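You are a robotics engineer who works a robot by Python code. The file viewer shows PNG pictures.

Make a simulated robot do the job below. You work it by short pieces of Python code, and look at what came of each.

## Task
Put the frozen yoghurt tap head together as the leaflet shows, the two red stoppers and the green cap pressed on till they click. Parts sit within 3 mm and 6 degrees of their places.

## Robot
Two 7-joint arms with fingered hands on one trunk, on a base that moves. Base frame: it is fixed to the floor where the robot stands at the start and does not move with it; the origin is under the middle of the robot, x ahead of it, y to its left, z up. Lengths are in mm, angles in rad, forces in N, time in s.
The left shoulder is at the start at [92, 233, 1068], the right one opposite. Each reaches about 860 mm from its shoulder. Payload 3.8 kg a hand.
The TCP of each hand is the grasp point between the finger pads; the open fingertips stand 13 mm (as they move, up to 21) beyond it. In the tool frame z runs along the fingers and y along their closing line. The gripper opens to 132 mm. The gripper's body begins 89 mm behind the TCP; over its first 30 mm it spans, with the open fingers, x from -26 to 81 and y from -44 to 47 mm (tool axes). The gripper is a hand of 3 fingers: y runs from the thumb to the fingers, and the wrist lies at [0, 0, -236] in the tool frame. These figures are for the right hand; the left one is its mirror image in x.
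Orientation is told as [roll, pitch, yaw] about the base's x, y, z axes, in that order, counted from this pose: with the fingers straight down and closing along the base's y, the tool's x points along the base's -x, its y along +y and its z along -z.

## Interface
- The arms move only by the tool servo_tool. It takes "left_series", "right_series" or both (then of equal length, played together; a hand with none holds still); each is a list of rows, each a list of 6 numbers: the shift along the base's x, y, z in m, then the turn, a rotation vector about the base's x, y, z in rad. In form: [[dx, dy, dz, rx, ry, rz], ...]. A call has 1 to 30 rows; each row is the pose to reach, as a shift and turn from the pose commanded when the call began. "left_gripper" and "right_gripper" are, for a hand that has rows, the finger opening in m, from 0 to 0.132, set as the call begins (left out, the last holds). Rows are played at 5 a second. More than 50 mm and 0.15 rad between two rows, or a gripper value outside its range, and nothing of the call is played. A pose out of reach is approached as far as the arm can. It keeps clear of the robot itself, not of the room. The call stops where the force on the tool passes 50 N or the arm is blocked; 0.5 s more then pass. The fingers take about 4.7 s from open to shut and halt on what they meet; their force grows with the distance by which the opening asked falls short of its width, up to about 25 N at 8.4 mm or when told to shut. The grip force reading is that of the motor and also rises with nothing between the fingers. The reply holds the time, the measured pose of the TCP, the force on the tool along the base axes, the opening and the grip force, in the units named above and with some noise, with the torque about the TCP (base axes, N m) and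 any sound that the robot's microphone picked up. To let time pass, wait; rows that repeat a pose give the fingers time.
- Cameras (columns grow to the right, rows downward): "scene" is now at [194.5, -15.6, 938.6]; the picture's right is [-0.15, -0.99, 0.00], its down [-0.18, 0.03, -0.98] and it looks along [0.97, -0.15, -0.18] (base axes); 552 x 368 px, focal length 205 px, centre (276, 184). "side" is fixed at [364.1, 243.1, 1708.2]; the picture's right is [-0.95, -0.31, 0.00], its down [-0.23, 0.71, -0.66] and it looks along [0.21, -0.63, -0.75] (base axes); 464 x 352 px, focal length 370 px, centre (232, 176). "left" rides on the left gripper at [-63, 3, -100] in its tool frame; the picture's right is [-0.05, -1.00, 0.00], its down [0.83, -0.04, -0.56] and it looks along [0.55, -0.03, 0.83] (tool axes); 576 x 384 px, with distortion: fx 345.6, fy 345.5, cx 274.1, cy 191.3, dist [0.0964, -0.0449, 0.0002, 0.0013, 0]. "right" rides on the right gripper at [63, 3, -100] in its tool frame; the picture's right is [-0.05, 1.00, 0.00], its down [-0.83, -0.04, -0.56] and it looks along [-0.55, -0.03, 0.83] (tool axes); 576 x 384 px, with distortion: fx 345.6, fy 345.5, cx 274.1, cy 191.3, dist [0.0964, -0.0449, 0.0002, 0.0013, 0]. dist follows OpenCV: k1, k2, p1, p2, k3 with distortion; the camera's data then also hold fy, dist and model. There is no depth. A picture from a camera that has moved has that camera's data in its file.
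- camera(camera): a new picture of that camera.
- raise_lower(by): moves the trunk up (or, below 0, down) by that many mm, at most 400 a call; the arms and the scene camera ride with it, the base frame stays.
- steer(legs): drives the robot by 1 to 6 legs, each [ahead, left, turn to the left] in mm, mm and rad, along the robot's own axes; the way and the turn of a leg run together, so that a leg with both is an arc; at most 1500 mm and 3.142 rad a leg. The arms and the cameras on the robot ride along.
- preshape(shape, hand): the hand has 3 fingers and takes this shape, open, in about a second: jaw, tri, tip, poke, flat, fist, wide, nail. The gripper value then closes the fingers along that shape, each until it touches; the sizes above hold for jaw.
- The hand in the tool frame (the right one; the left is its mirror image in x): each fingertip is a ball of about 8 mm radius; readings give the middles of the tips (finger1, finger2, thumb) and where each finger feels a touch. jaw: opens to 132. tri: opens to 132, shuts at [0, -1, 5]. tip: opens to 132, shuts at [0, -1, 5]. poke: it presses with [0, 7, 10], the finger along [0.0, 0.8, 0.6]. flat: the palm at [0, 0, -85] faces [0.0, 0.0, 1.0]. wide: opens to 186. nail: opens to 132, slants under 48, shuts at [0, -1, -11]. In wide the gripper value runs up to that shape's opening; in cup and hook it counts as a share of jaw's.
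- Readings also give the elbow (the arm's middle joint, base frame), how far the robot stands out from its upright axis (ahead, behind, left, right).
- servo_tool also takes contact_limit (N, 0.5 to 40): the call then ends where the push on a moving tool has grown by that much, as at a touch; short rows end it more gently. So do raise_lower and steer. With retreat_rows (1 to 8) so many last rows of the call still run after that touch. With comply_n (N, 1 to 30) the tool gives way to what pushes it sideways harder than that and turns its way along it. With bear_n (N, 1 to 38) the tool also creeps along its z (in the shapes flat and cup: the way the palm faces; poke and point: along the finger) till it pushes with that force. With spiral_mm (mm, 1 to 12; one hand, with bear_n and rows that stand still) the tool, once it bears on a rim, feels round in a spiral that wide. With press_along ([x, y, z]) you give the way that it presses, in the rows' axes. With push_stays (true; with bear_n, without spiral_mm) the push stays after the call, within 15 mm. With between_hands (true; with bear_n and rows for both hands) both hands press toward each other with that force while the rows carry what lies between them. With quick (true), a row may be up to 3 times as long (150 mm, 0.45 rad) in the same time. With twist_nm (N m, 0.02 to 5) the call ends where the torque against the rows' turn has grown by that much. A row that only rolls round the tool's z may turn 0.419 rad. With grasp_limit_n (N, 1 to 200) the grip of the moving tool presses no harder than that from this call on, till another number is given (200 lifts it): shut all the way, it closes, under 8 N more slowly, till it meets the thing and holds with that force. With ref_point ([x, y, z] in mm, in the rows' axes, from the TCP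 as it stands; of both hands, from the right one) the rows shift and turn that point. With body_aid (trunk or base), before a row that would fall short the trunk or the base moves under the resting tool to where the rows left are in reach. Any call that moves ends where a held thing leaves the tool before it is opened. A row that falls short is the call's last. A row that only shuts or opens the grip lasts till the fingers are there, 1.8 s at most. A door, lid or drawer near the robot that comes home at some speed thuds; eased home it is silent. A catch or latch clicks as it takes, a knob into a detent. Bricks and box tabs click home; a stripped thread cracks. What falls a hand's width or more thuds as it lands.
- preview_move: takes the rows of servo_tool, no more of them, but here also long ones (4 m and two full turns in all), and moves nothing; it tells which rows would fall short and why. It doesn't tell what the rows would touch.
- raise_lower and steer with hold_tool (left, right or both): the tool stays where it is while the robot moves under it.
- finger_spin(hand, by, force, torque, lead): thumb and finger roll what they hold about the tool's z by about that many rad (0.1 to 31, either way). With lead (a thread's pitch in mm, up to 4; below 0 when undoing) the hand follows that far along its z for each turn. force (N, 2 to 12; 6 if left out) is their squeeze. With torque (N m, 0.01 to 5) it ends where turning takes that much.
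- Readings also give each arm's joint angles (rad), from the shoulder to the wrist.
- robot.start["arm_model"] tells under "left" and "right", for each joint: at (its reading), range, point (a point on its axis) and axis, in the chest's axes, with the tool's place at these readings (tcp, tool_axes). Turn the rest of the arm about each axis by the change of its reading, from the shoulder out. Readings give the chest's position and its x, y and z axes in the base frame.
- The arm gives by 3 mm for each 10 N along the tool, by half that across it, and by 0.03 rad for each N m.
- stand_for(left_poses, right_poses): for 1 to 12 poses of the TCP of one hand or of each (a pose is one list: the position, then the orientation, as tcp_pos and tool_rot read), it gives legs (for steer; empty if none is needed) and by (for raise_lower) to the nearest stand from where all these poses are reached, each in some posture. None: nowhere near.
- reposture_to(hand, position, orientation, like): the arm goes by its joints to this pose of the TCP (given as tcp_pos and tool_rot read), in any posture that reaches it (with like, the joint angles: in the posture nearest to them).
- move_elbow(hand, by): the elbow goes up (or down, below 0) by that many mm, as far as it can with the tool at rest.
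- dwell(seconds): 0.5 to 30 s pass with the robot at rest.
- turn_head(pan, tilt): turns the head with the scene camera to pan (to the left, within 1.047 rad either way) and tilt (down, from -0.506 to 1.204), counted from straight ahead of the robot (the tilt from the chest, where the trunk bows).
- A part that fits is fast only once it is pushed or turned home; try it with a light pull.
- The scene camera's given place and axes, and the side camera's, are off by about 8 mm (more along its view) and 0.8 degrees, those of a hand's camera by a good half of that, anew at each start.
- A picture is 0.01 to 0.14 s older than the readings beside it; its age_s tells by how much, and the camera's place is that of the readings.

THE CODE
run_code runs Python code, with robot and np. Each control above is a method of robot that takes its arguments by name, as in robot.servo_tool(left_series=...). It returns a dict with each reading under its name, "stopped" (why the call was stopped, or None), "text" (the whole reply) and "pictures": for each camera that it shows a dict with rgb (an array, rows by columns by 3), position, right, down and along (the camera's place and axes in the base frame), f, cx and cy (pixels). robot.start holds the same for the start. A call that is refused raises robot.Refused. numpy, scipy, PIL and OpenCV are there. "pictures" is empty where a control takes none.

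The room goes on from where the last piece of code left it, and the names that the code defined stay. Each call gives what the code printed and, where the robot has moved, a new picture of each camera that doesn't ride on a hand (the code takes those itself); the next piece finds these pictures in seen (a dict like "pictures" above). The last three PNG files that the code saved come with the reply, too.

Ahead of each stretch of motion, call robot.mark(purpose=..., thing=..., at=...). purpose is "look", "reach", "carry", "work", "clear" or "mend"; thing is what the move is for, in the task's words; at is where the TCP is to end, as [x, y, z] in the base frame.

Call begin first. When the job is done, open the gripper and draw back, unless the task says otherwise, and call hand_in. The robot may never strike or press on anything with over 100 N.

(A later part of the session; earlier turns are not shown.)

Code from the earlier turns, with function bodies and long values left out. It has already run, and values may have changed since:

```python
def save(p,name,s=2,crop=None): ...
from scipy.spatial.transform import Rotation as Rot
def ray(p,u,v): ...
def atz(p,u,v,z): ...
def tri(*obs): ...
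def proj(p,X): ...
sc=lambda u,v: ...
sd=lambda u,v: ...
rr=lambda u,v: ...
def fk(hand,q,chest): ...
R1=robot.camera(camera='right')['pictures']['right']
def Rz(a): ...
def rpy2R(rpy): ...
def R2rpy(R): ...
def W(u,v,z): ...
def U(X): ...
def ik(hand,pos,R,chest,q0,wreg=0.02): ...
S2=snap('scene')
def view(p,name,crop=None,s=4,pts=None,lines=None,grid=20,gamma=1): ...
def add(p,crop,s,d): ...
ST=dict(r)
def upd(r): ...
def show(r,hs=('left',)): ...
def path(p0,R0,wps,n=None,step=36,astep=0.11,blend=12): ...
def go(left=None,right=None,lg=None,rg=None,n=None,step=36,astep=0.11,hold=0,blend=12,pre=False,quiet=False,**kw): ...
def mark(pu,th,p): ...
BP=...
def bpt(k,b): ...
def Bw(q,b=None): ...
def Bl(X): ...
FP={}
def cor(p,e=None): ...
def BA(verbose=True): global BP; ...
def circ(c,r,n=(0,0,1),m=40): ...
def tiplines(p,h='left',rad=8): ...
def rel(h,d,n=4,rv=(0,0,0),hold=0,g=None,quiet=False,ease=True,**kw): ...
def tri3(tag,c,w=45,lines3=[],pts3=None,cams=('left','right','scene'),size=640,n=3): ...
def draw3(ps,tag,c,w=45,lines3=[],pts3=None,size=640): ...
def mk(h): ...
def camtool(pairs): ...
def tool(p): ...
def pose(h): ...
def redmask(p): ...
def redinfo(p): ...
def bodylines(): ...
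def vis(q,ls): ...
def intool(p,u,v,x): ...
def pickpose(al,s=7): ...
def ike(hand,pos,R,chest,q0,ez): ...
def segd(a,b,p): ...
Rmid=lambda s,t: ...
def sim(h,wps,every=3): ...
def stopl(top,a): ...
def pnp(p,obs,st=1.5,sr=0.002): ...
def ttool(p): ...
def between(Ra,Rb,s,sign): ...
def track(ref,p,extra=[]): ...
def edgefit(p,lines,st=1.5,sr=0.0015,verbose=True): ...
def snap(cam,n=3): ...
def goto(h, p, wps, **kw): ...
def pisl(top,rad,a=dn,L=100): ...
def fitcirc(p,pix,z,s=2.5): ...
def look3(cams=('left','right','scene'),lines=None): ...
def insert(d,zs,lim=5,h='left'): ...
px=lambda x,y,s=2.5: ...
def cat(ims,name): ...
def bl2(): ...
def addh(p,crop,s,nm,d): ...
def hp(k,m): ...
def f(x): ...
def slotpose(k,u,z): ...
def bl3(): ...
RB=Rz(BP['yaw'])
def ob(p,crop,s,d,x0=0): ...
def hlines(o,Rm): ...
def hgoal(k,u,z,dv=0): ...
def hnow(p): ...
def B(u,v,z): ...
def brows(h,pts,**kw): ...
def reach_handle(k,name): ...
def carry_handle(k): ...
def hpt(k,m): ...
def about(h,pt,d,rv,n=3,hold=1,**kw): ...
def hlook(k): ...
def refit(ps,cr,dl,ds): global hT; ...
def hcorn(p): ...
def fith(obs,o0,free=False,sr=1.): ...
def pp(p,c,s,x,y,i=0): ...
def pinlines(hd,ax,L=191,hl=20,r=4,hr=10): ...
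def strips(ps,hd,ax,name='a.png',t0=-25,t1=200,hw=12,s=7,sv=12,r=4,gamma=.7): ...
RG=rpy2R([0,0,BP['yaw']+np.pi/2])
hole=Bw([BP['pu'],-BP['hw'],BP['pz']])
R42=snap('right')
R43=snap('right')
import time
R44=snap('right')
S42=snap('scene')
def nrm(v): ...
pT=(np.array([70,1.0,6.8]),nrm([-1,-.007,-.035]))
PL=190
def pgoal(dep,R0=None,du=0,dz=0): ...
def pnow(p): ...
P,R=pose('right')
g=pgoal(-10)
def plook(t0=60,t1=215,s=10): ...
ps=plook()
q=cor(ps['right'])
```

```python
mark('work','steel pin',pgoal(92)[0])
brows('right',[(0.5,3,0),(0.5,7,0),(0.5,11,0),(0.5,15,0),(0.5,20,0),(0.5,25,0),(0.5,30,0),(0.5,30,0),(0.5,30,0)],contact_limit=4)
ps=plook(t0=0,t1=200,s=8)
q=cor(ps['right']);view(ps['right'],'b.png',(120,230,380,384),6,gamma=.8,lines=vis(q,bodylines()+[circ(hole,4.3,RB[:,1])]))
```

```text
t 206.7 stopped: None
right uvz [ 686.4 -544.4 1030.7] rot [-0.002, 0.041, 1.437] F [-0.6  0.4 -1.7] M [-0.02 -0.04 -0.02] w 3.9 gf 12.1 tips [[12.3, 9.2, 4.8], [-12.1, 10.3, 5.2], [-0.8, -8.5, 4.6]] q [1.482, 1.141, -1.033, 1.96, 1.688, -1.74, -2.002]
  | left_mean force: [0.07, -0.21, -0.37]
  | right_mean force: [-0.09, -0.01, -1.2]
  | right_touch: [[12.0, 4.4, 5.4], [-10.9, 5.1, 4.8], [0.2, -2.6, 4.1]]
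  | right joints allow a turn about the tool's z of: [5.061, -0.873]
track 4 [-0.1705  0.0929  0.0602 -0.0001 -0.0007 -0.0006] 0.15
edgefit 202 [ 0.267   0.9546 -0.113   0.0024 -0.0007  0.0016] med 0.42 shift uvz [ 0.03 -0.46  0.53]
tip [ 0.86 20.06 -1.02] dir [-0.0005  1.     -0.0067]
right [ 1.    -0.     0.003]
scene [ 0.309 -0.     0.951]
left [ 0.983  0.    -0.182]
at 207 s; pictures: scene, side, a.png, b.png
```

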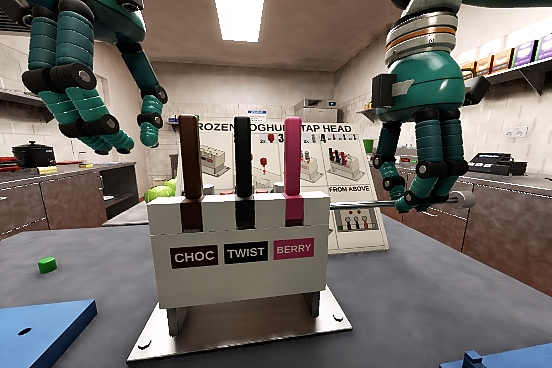

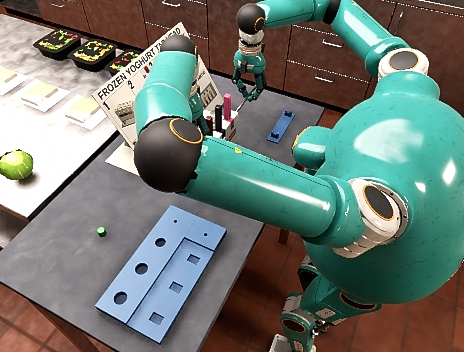

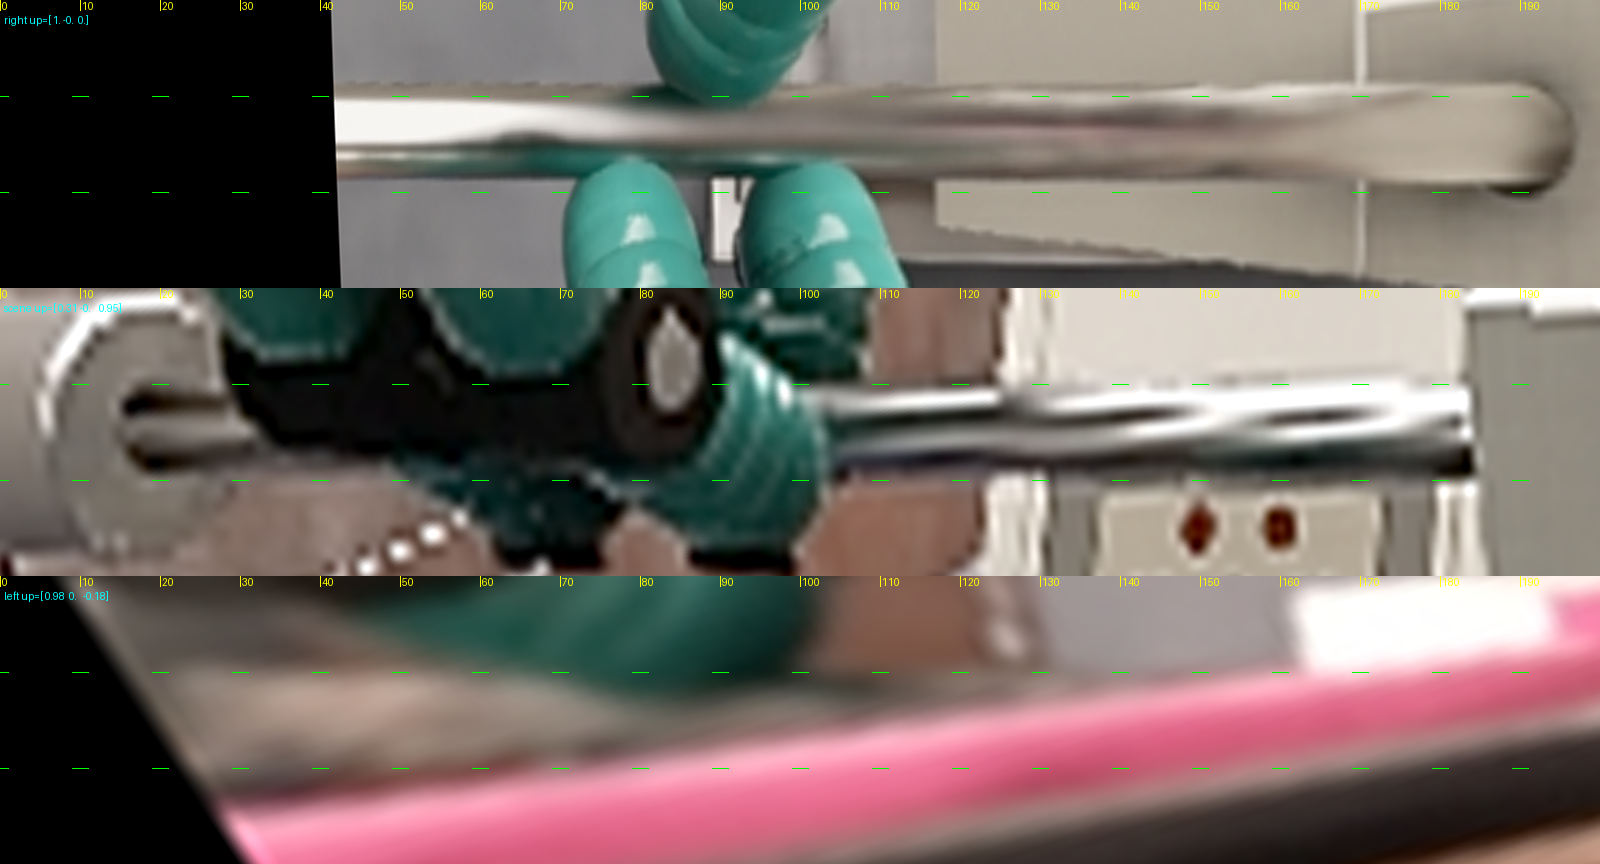

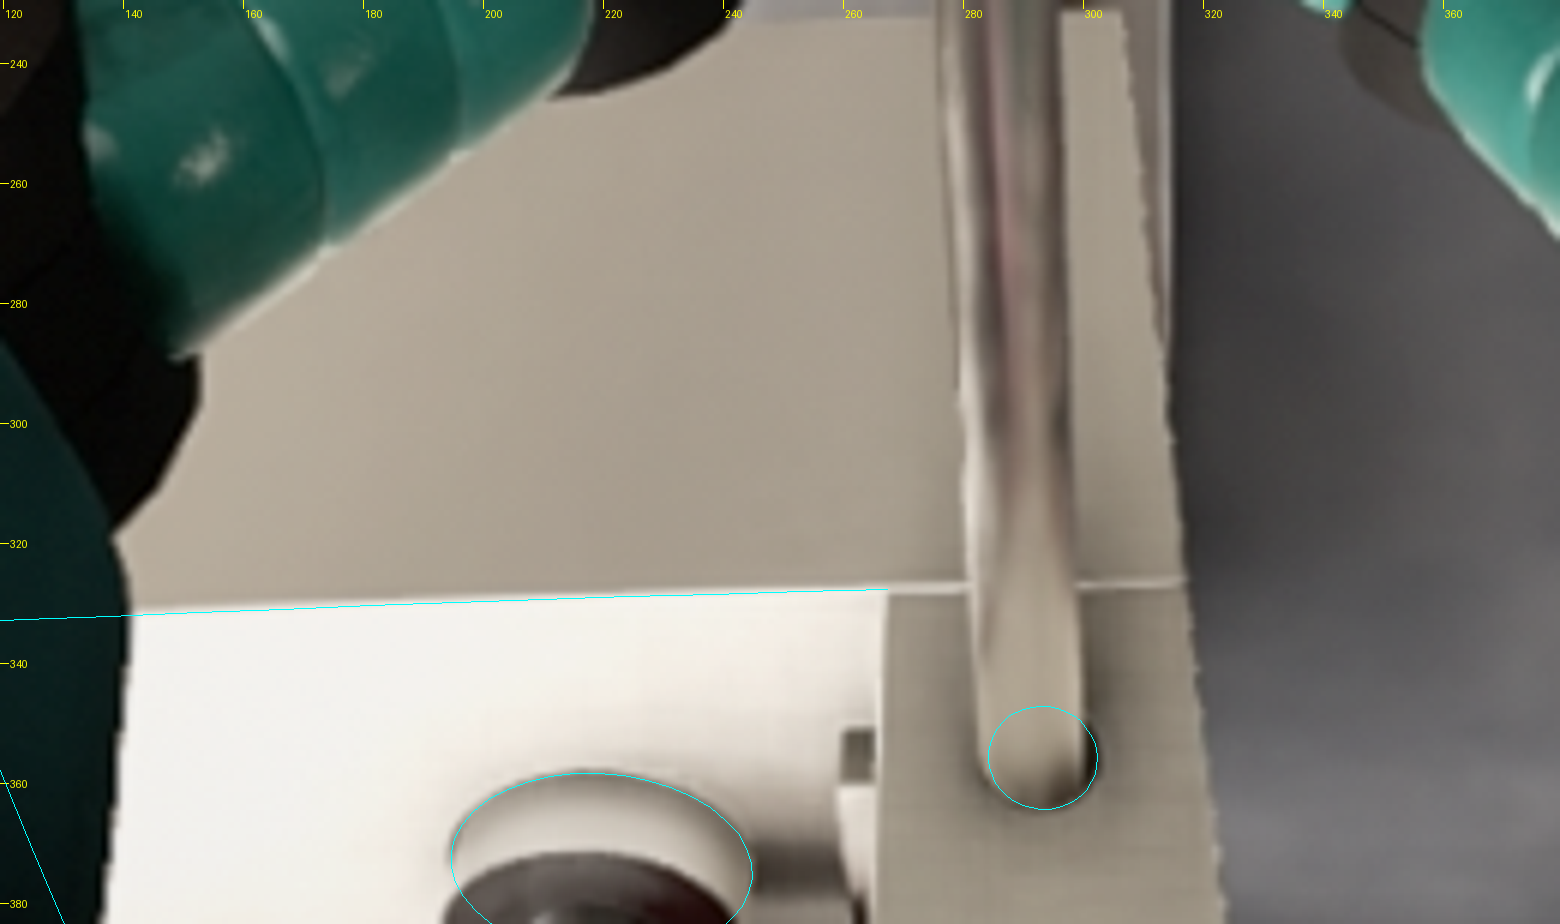

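```python
brows('right',[(-0.5,x,0) for x in list(np.linspace(4.8,68,14))+[68,68]],contact_limit=4)
ps=plook(t0=0,t1=200,s=8)
q=cor(ps['right']);view(ps['right'],'b.png',(120,100,400,384),4.5,gamma=.8,lines=vis(q,[circ(hole,4.3,RB[:,1])]))
```

```text
t 210.1 stopped: None
right uvz [ 684.6 -475.2 1030.6] rot [-0.002, 0.044, 1.436] F [ 0.4  0.6 -0.7] M [-0.02 -0.   -0.01] w 4.0 gf 12.6 tips [[12.3, 9.2, 4.8], [-12.1, 10.3, 5.2], [-0.3, -9.7, 4.0]] q [1.548, 0.951, -1.061, 1.911, 1.67, -1.759, -1.855]
  | left_mean force: [0.05, 0.5, 0.2]
  | right_mean force: [0.39, 0.69, -1.16]
  | right_touch: [[12.8, 5.5, 4.6], [-11.4, 4.7, 5.2], [-0.4, -2.7, 3.5]]
  | right joints allow a turn about the tool's z of: [4.887, -1.047]
track 4 [-0.1706  0.093   0.0602 -0.0001 -0.0007 -0.0006] 0.15
edgefit 195 [ 0.2157  0.8478 -0.2266  0.0017 -0.0006  0.0013] med 0.39 shift uvz [ 0.01 -0.37  0.6 ]
tip [ 0.19 87.4  -1.39] dir [ 0.001   1.     -0.0077]
right [1.    0.    0.012]
scene [ 0.309 -0.     0.951]
left [ 0.983 -0.    -0.182]
at 210 s; pictures: scene, side, a.png, b.png
```

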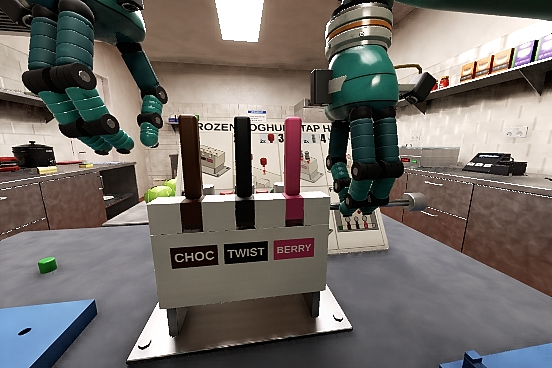

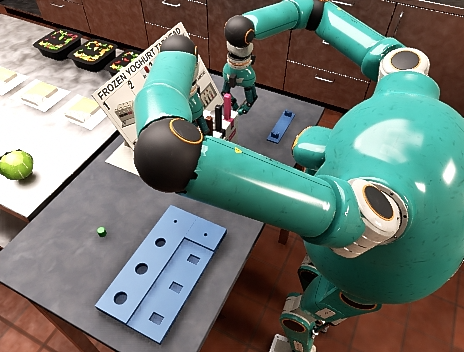

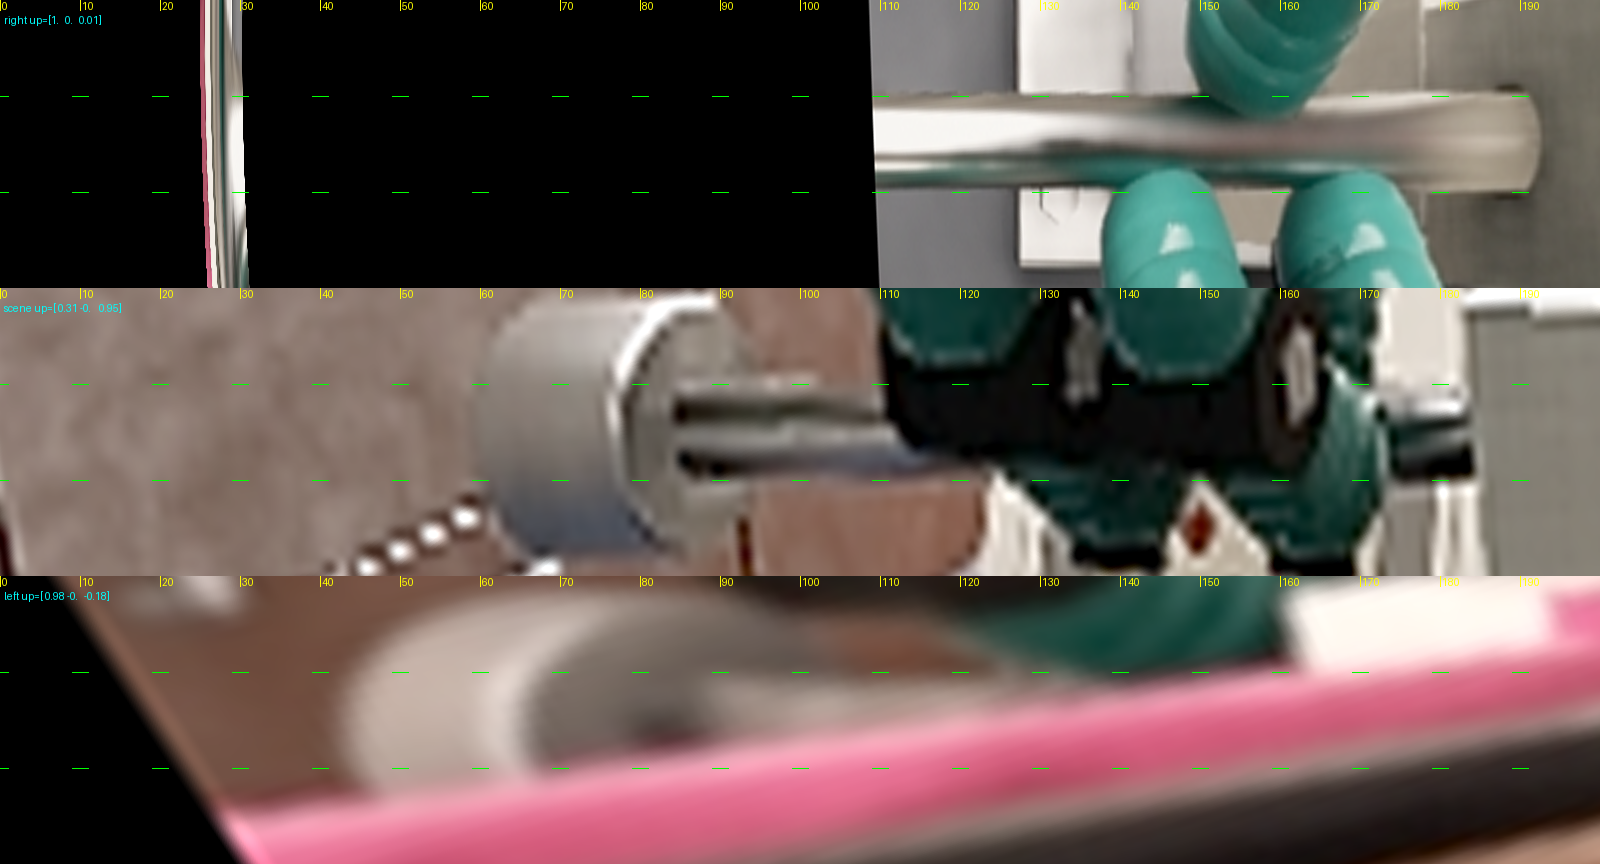

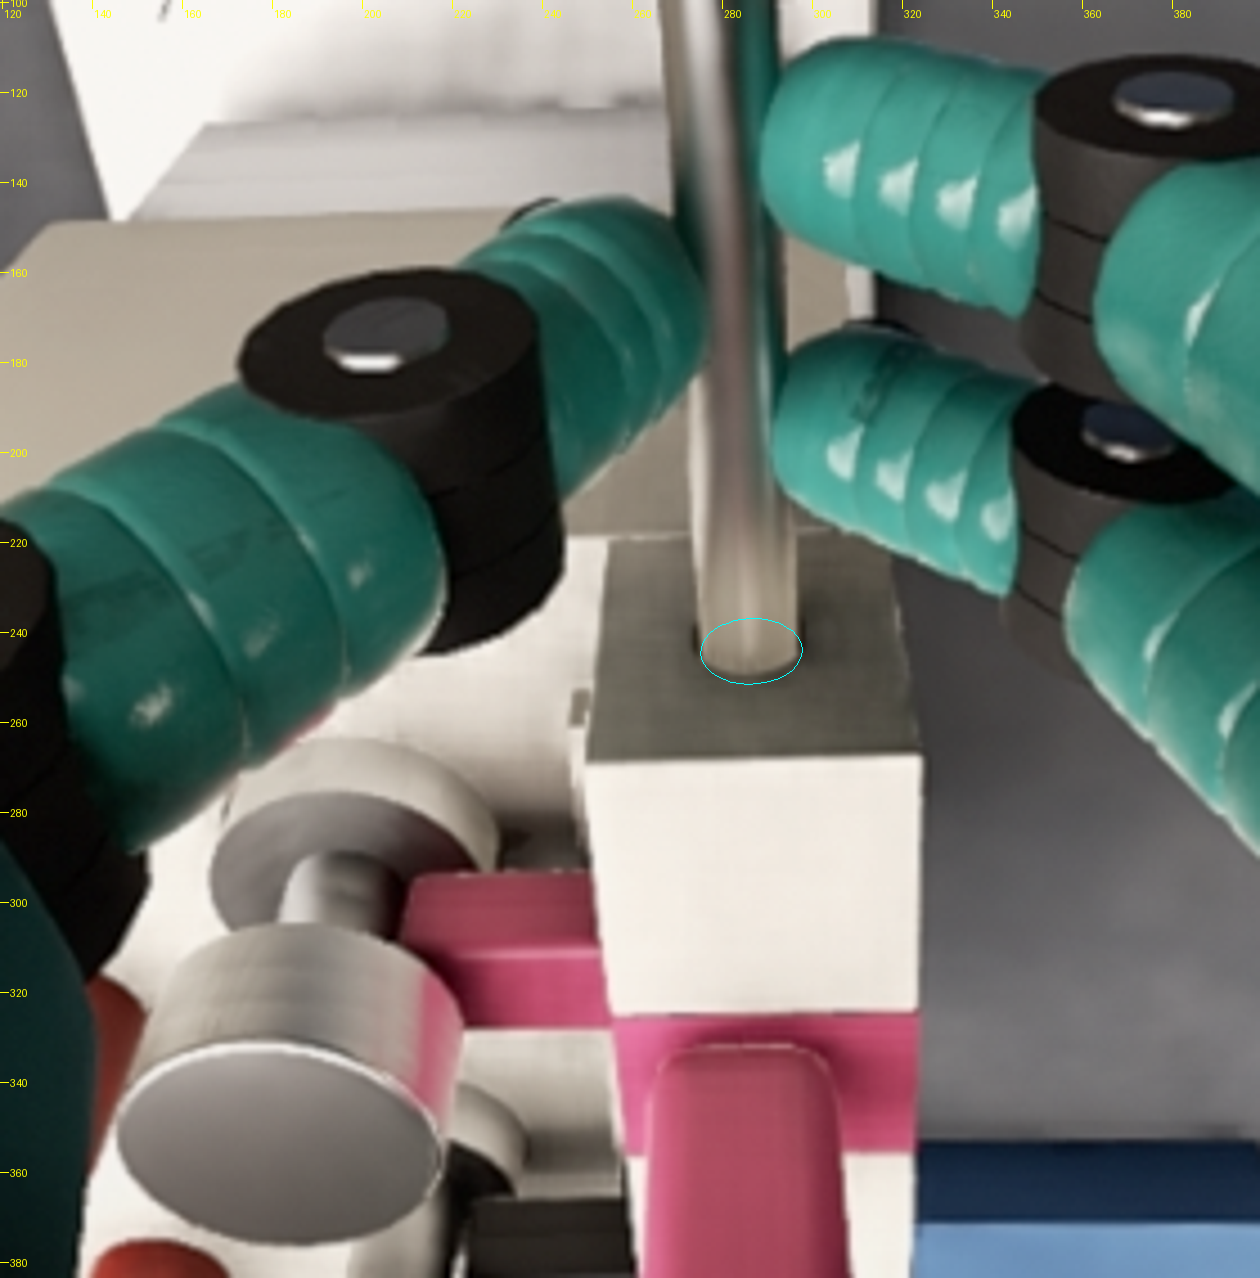

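```python
print(np.array(robot.start['arm_model']['left']['range']).round(2))
chest=(np.array(ST['chest position']),np.array(ST['chest axes']))
holeL=Bw([BP['pu'],BP['hw'],BP['pz']])
def RC(phi): # tool z=-v ; phi=0 camera underneath
    z=-RB[:,1];x=np.array([0,0,1.]);R=np.c_[x,np.cross(z,x),z];return R@Rot.from_rotvec([0,0,phi]).as_matrix()
def sim2(h,wps,q=None,P=None,R=None,show=()):
    if P is None:P,R=pose(h);q=np.array(ST[h+'_joint angles'])
    for w in wps:
        rows=path(P,R,[w]);em=0
        for rw in rows:
            q,e,er,pts=ik(h,P+np.array(rw[:3])*1000,Rot.from_rotvec(rw[3:]).as_matrix()@R,chest,q);em=max(em,e)
        print(q.round(2),round(em,1),'elbow',U(pts[3]).round(0),'wrist',U(pts[5]).round(0));P,R=w
    return q
c=FP['cap']
for yaw in(1.13,0.4):
  Ry=rpy2R([0,0,yaw])
  q=sim2('left',[(c+[0,0,60],Ry),(c+[0,0,-3],Ry),(c+[0,0,40],Ry)])
  for phi in(-1.57,0,0.8,1.57,2.4):
    print('yaw',yaw,'phi',phi,'cam dir',(RB.T@-RC(phi)[:,0]).round(2))
    sim2('left',[(holeL+B(0,60,0),RC(phi)),(holeL+B(0,15,0),RC(phi))],q,c+[0,0,40],Ry)
S44=ps['scene'];view(S44,'a.png',(25,245,70,285),20,gamma=.6,grid=5);view(R1,'b.png',(266,320,296,350),25,gamma=.6,grid=5)
```

```text
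[[-1.15  2.97]
 [-0.4   2.57]
 [-2.57  2.57]
 [ 0.03  2.51]
 [-2.86  2.86]
 [-2.01  2.01]
 [-3.    3.  ]]
[ 1.77  1.   -1.82  1.1  -1.14  1.3   0.07] 0.0 elbow [ 570.   59. 1264.] wrist [ 852.  -17. 1197.]
[ 1.67  0.95 -1.84  1.07 -1.16  1.2   0.06] 0.0 elbow [ 579.   55. 1232.] wrist [ 852.  -17. 1134.]
[ 1.74  0.99 -1.83  1.1  -1.15  1.27  0.07] 0.0 elbow [ 573.   59. 1254.] wrist [ 852.  -17. 1177.]
yaw 1.13 phi -1.57 cam dir [-1.  0. -0.]
[ 1.2   1.35 -1.54  1.78  0.33  0.97  0.9 ] 0.0 elbow [ 469.  172. 1182.] wrist [ 681.   29. 1026.]
[ 1.22  1.28 -1.52  1.83  0.35  0.84  0.88] 0.0 elbow [ 488.  159. 1172.] wrist [ 681.  -16. 1026.]
yaw 1.13 phi 0 cam dir [ 0.  0. -1.]
[ 0.98  1.33 -1.23  1.77  0.15  0.94 -0.51] 0.0 elbow [ 453.  179. 1149.] wrist [ 681.   29. 1026.]
[ 1.01  1.25 -1.24  1.82  0.14  0.81 -0.51] 0.0 elbow [ 471.  166. 1137.] wrist [ 681.  -16. 1026.]
yaw 1.13 phi 0.8 cam dir [ 0.72  0.   -0.7 ]
[ 0.86  1.3  -1.06  1.77  0.03  0.93 -1.21] 0.0 elbow [ 444.  180. 1128.] wrist [ 681.   29. 1026.]
[ 0.9   1.22 -1.08  1.82  0.01  0.8  -1.19] 0.0 elbow [ 462.  167. 1116.] wrist [ 681.  -16. 1026.]
yaw 1.13 phi 1.57 cam dir [ 1. -0. -0.]
[ 0.74  1.25 -0.88  1.77 -0.11  0.94 -1.86] 0.0 elbow [ 434.  179. 1102.] wrist [ 681.   29. 1026.]
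[ 0.79  1.17 -0.92  1.82 -0.15  0.81 -1.83] 0.0 elbow [ 452.  165. 1091.] wrist [ 681.  -16. 1026.]
yaw 1.13 phi 2.4 cam dir [0.68 0.   0.74]
[ 0.57  1.12 -0.59  1.76 -0.37  0.98 -2.47] 0.0 elbow [ 418.  169. 1055.] wrist [ 681.   29. 1026.]
[ 0.63  1.05 -0.66  1.81 -0.43  0.86 -2.43] 0.0 elbow [ 436.  154. 1045.] wrist [ 681.  -16. 1026.]
[ 1.74  1.01 -1.75  1.1  -1.2   1.33 -0.65] 0.0 elbow [ 570.   63. 1257.] wrist [ 852.  -17. 1197.]
[ 1.64  0.96 -1.77  1.08 -1.22  1.23 -0.65] 0.0 elbow [ 577.   59. 1225.] wrist [ 852.  -17. 1134.]
[ 1.71  0.99 -1.75  1.1  -1.2   1.3  -0.65] 0.0 elbow [ 572.   63. 1247.] wrist [ 852.  -17. 1177.]
yaw 0.4 phi -1.57 cam dir [-1.  0. -0.]
[ 1.71  1.25 -2.26  1.77  0.73  1.15  0.56] 2.1 elbow [ 515.  130. 1254.] wrist [ 681.   29. 1026.]
[ 1.71  1.18 -2.21  1.82  0.8   1.04  0.5 ] 0.0 elbow [ 532.  114. 1250.] wrist [ 681.  -16. 1026.]
yaw 0.4 phi 0 cam dir [ 0.  0. -1.]
[ 1.03  1.34 -1.3   1.78  0.19  0.94 -0.55] 0.0 elbow [ 457.  178. 1157.] wrist [ 681.   29. 1026.]
[ 1.06  1.26 -1.3   1.82  0.19  0.82 -0.55] 0.0 elbow [ 475.  165. 1146.] wrist [ 681.  -16. 1026.]
yaw 0.4 phi 0.8 cam dir [ 0.72  0.   -0.7 ]
[ 0.92  1.31 -1.14  1.77  0.09  0.93 -1.26] 0.0 elbow [ 448.  180. 1138.] wrist [ 681.   29. 1026.]
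[ 0.95  1.24 -1.15  1.82  0.07  0.81 -1.25] 0.0 elbow [ 466.  167. 1126.] wrist [ 681.  -16. 1026.]
yaw 0.4 phi 1.57 cam dir [ 1. -0. -0.]
[ 0.81  1.28 -0.98  1.77 -0.03  0.93 -1.93] 0.0 elbow [ 439.  180. 1117.] wrist [ 681.   29. 1026.]
[ 0.85  1.2  -1.01  1.82 -0.06  0.81 -1.9 ] 0.0 elbow [ 458.  166. 1105.] wrist [ 681.  -16. 1026.]
yaw 0.4 phi 2.4 cam dir [0.68 0.   0.74]
[ 0.68  1.21 -0.79  1.76 -0.19  0.94 -2.62] 0.0 elbow [ 429.  177. 1089.] wrist [ 681.   29. 1026.]
[ 0.74  1.14 -0.84  1.81 -0.23  0.82 -2.59] 0.0 elbow [ 447.  163. 1078.] wrist [ 681.  -16. 1026.]
at 210 s; pictures: a.png, b.png
```

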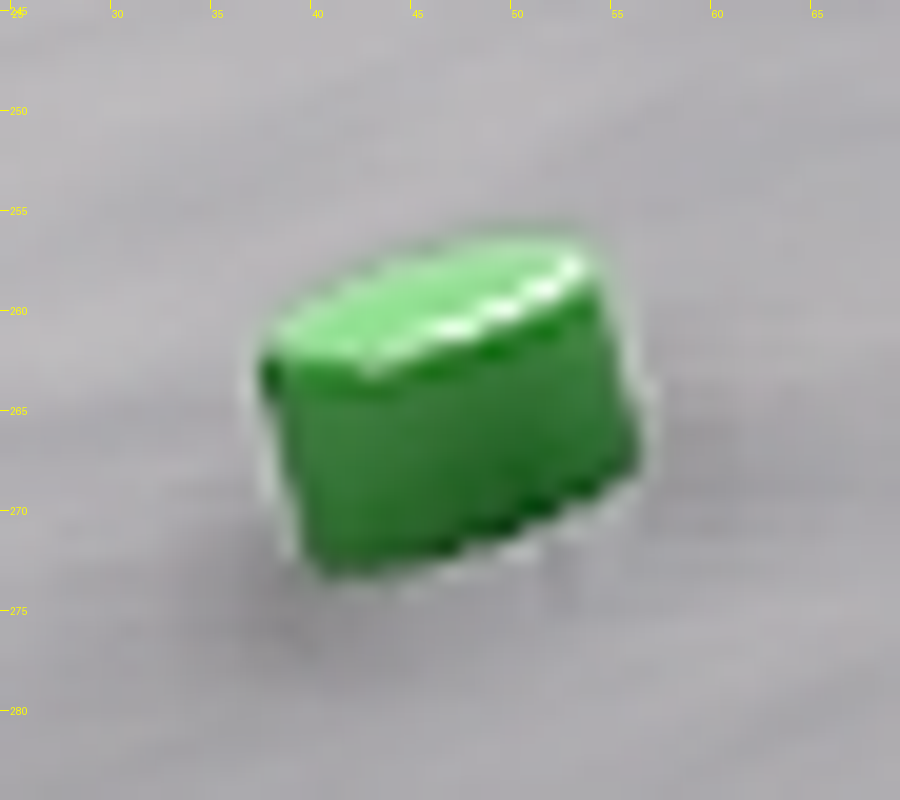

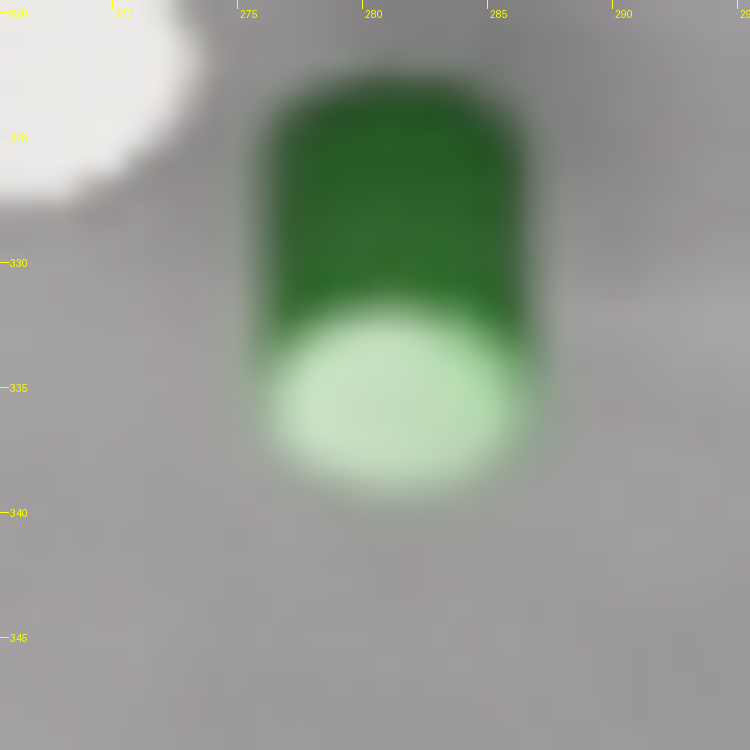

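```python
dep=87.5
def pushpose(dep,gap): return hole+B(13.5,dep-PL-18.5-20.5-gap,5.5)
t=pushpose(dep,7)
mark('reach','steel pin',t)
rel('right',[0,0,0],n=1,g=16,hold=0)
P,R=pose('right');PLh,RLh=pose('left');c=FP['cap']
RK=rpy2R([0,0,1.25])
go(right=[(P+B(0,-25,30),RG),(t+B(-8,5,31),RG),(t+B(0,-4,14),RG),(t,RG)],left=[(PLh+W(15,70,0),RK),(c+[0,0,75],RK),(c+[0,0,35],RK)],lg=40,n=14,blend=10,hold=1)
ps=plook(t0=0,t1=200,s=8) if False else {c_:snap(c_) for c_ in('right','left')}
q=cor(ps['right']);view(ps['right'],'b.png',(120,100,400,384),4.5,gamma=.8,lines=vis(q,pinlines(hole+B(0,dep-PL,0),RB[:,1],PL,18.5)[:2]))
L44=ps['left'];q=cor(L44);view(L44,'a.png',None,2.5,lines=vis(q,[circ(c,9),circ(c-[0,0,19],9)]))
```

```text
t 211.2 stopped: None
right uvz [ 684.6 -475.3 1030.9] rot [-0.002, 0.044, 1.436] F [-0.1 -0.4 -0.1] M [ 0.03 -0.02 -0.03] w 15.6 gf 0.0 tips [[11.3, 16.0, 4.3], [-11.8, 14.9, 5.1], [0.4, -16.4, 3.7]] q [1.548, 0.951, -1.061, 1.911, 1.672, -1.761, -1.855]
  | left_mean force: [0.05, -0.06, 0.14]
  | right_mean force: [-0.12, 0.08, -0.35]
  | right joints allow a turn about the tool's z of: [4.887, -1.047]
t 214.4 stopped: None
left uvz [852.9 -17.1 935.9] rot [-0.003, -0.004, 1.251] F [ 0.7 -0.1 -0.7] M [ 0.03  0.01 -0.02] w 39.3 gf 0.0 tips [[-11.8, 28.3, 4.6], [12.0, 28.4, 5.0], [-0.3, -29.1, 3.6]] q [1.728, 0.976, -1.826, 1.089, -1.157, 1.262, 0.188]
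right uvz [ 698.5 -592.2 1031.7] rot [0.006, -0.003, 1.431] F [-0.2 -0.   0.2] M [-0.04  0.01  0.01] w 15.8 gf 0.0 tips [[11.3, 16.0, 4.3], [-11.8, 16.1, 4.2], [0.5, -16.2, 4.2]] q [1.398, 1.251, -0.976, 1.904, 1.703, -1.712, -2.171]
  | left joints allow a turn about the tool's z of: [3.142, -2.967]
  | right joints allow a turn about the tool's z of: [5.236, -0.698]
at 214 s; pictures: scene, side, b.png, a.png
```

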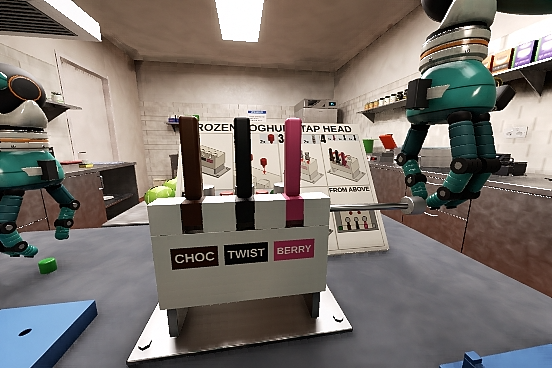

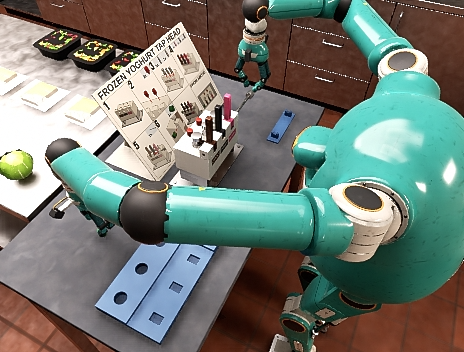

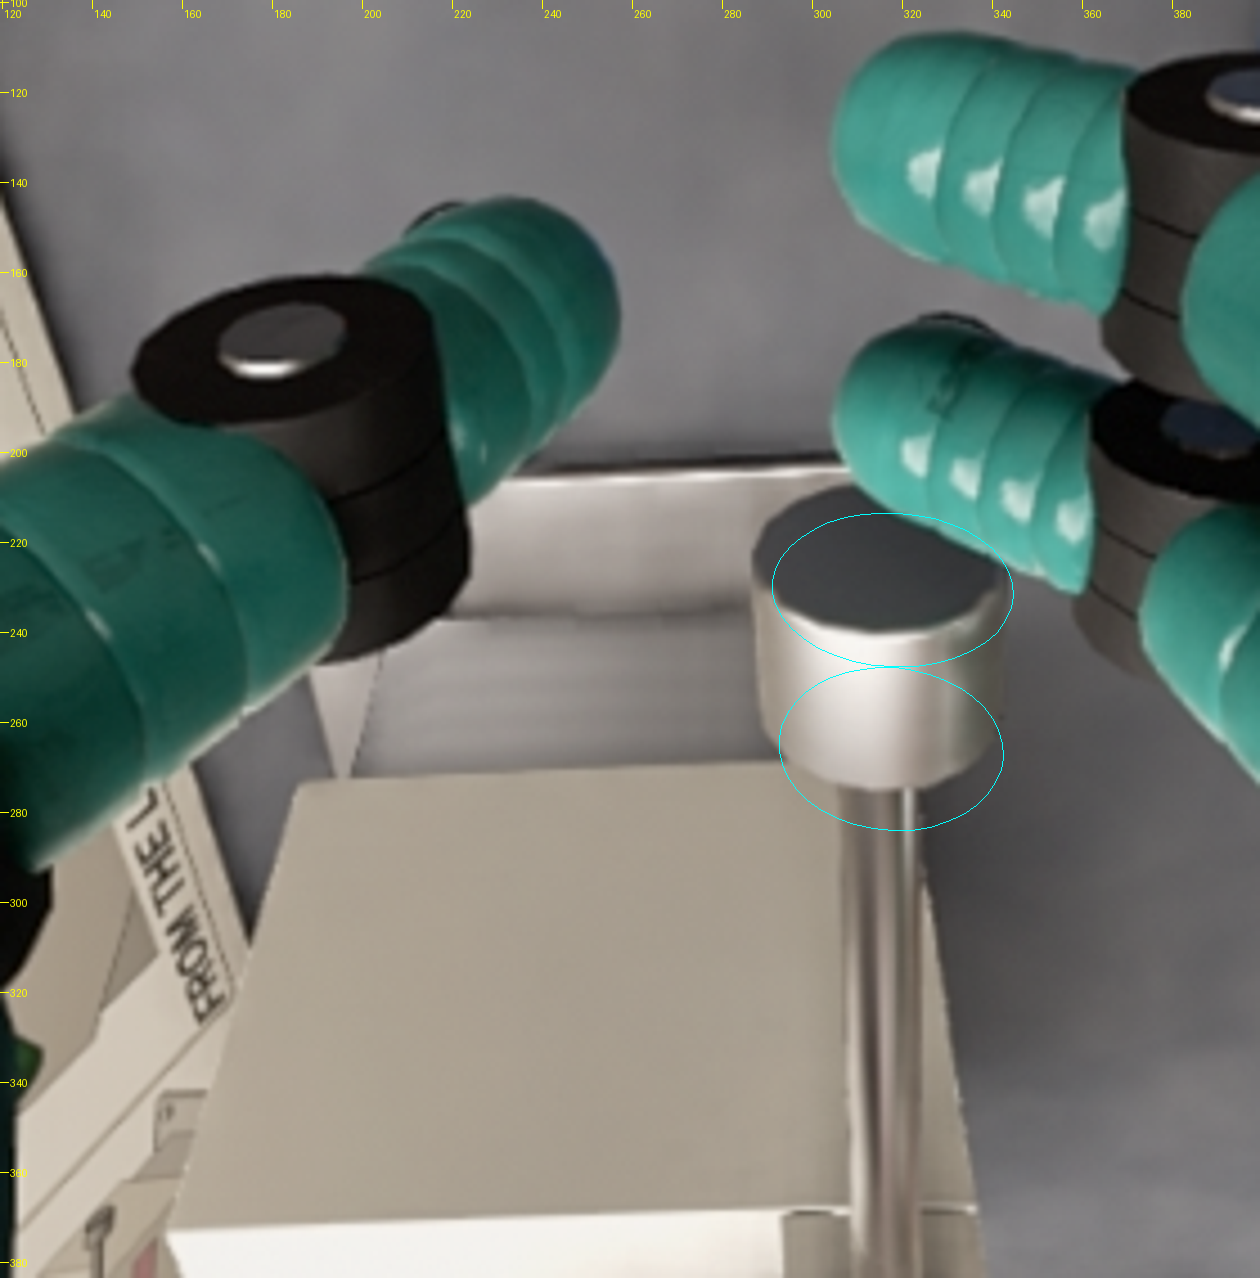

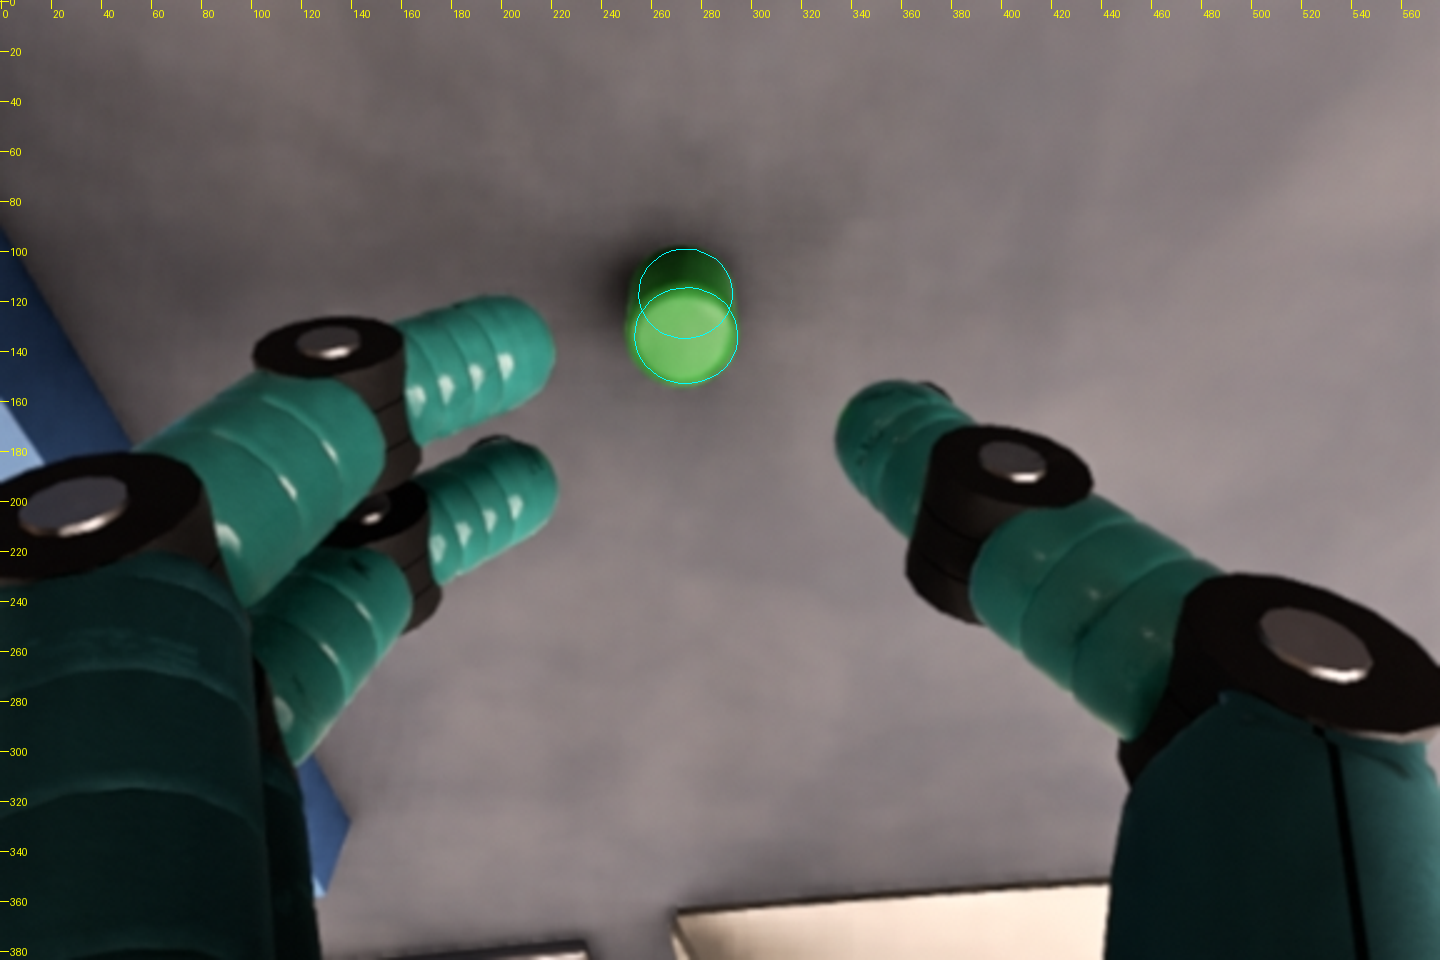

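```python
mark('work','steel pin',pushpose(190,0))
brows('right',[(1.0,x,-0.5) for x in list(np.linspace(4,100,21))+[103,105,107,108.5,110,111.5,113]],contact_limit=6)
ps={c_:snap(c_) for c_ in('right','scene')};track(S2,ps['scene'])
q=cor(ps['right']);view(ps['right'],'b.png',(120,100,400,384),4.5,gamma=.8)
view(ps['scene'],'a.png',(120,100,400,260),6,gamma=.7)
```

```text
t 220.5 stopped: None
right uvz [ 701.  -478.5 1030.3] rot [0.006, -0.003, 1.431] F [ 0.3 -2.6 -0.6] M [-0.02  0.01  0.02] w 16.0 gf 0.0 tips [[11.3, 16.0, 4.3], [-11.8, 16.1, 4.2], [0.5, -16.2, 4.2]] q [1.527, 0.967, -1.042, 1.861, 1.677, -1.733, -1.92]
  | right_touch: [-, [-18.2, 19.1, 3.1], -]
  | right joints allow a turn about the tool's z of: [4.887, -1.047]
track 4 [-0.2852  0.209   0.274  -0.0001 -0.0002 -0.0002] 0.13
at 221 s; pictures: scene, side, b.png, a.png
```

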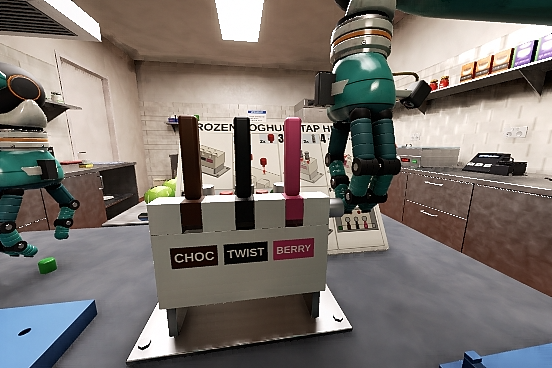

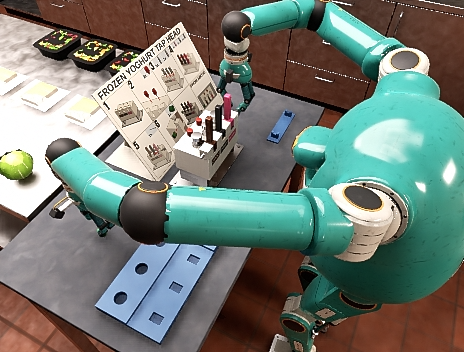

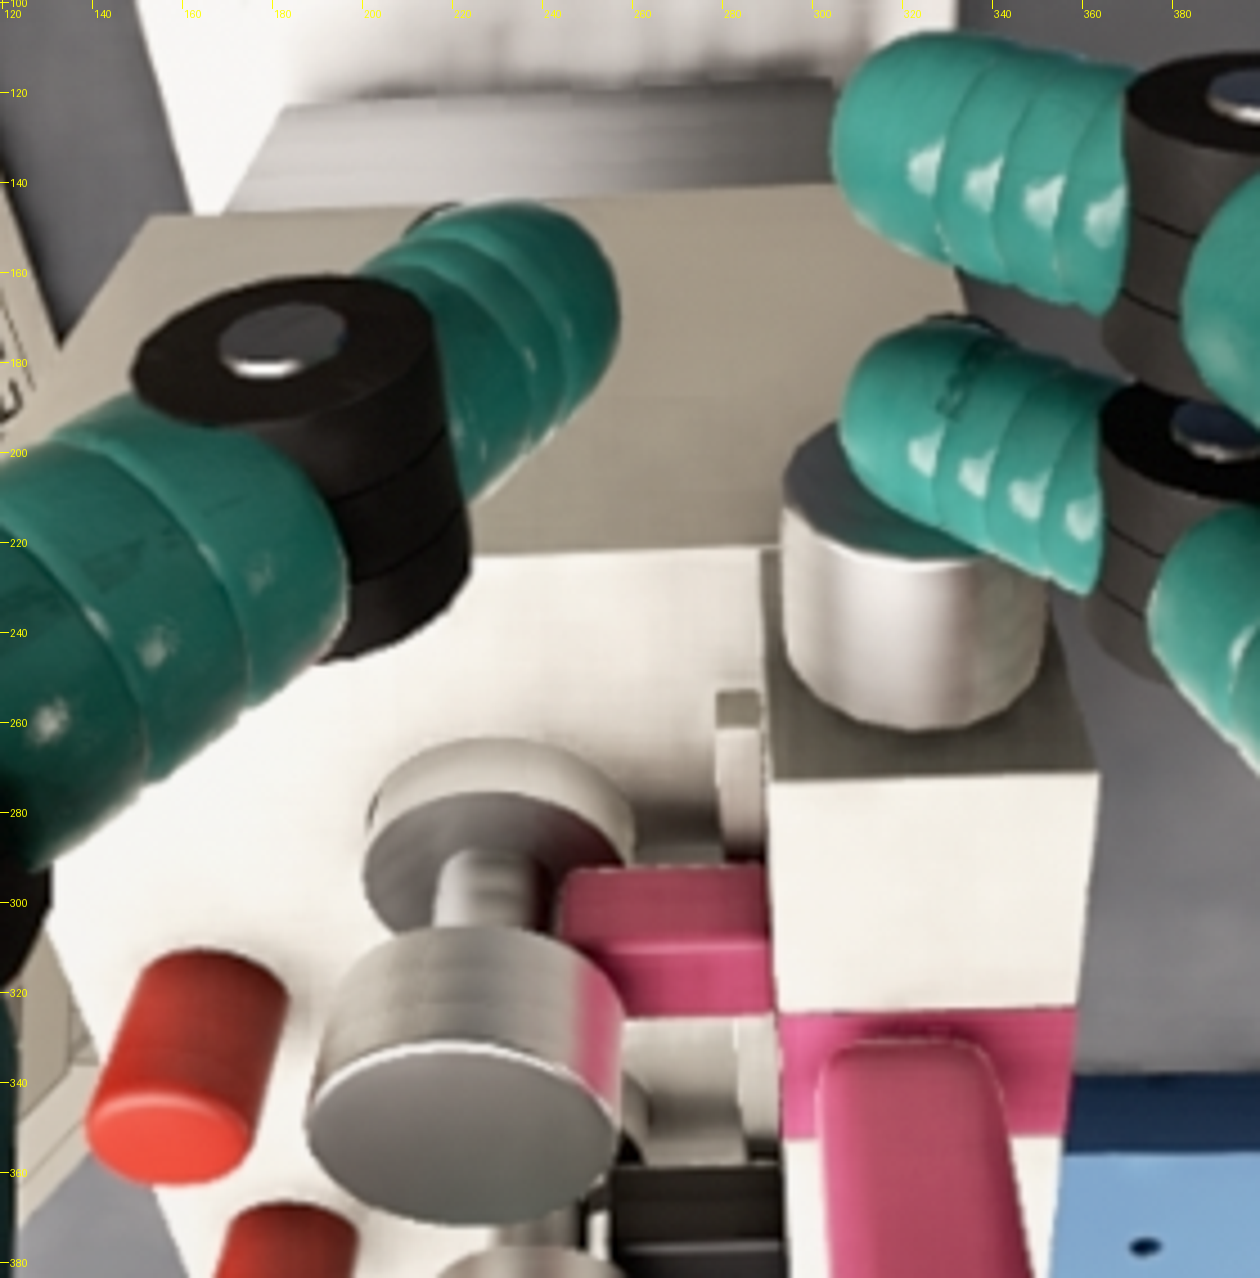

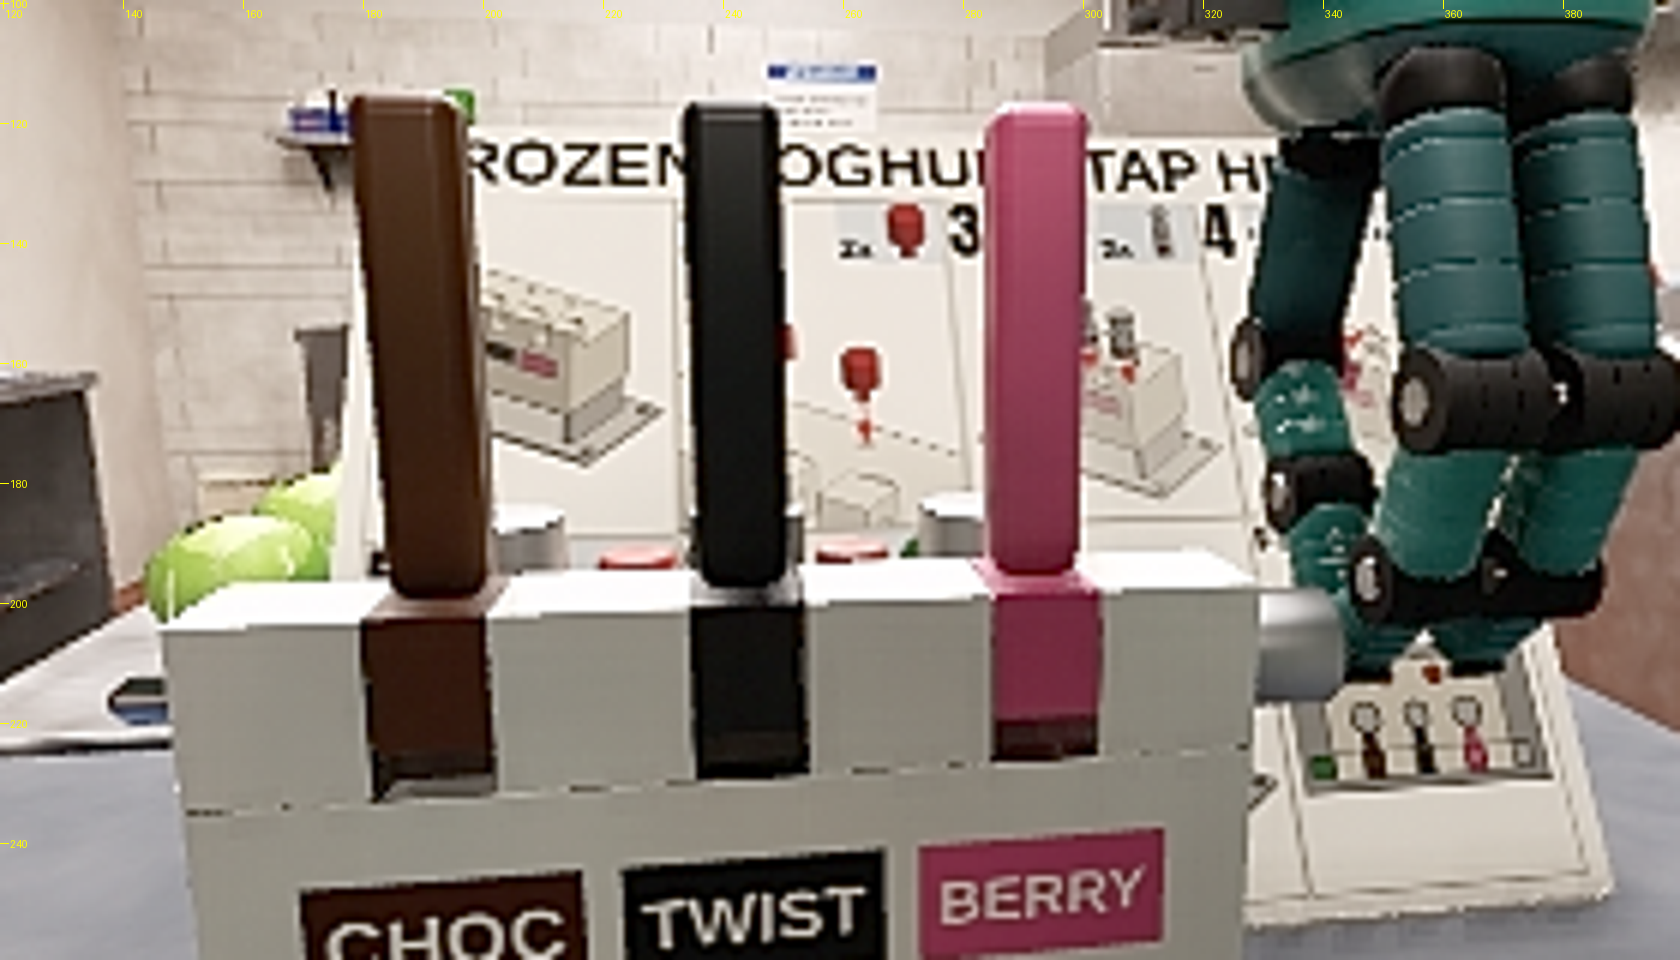

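```python
edgefit(ps['right'],bl3())
pl=pinlines(hole,RB[:,1],PL,18.5)
draw3({'right':ps['right']},'a.png',hole,28,pl[:2]+bl3(),size=800)
draw3({'s':ps['scene']},'b.png',holeL,28,pl[2:],size=800)
q=cor(L44);view(L44,'c.png',(240,90,310,160),14,gamma=.7,grid=10)
```

```text
edgefit 108 [ 1.368   0.9845 -0.0984 -0.0003  0.0002 -0.0012] med 0.39 shift uvz [-1.34  0.84  0.65]
right crop (250, 173) s 5.634
s crop (125, 186) s 14.286
at 221 s; pictures: a.png, b.png, c.png
```

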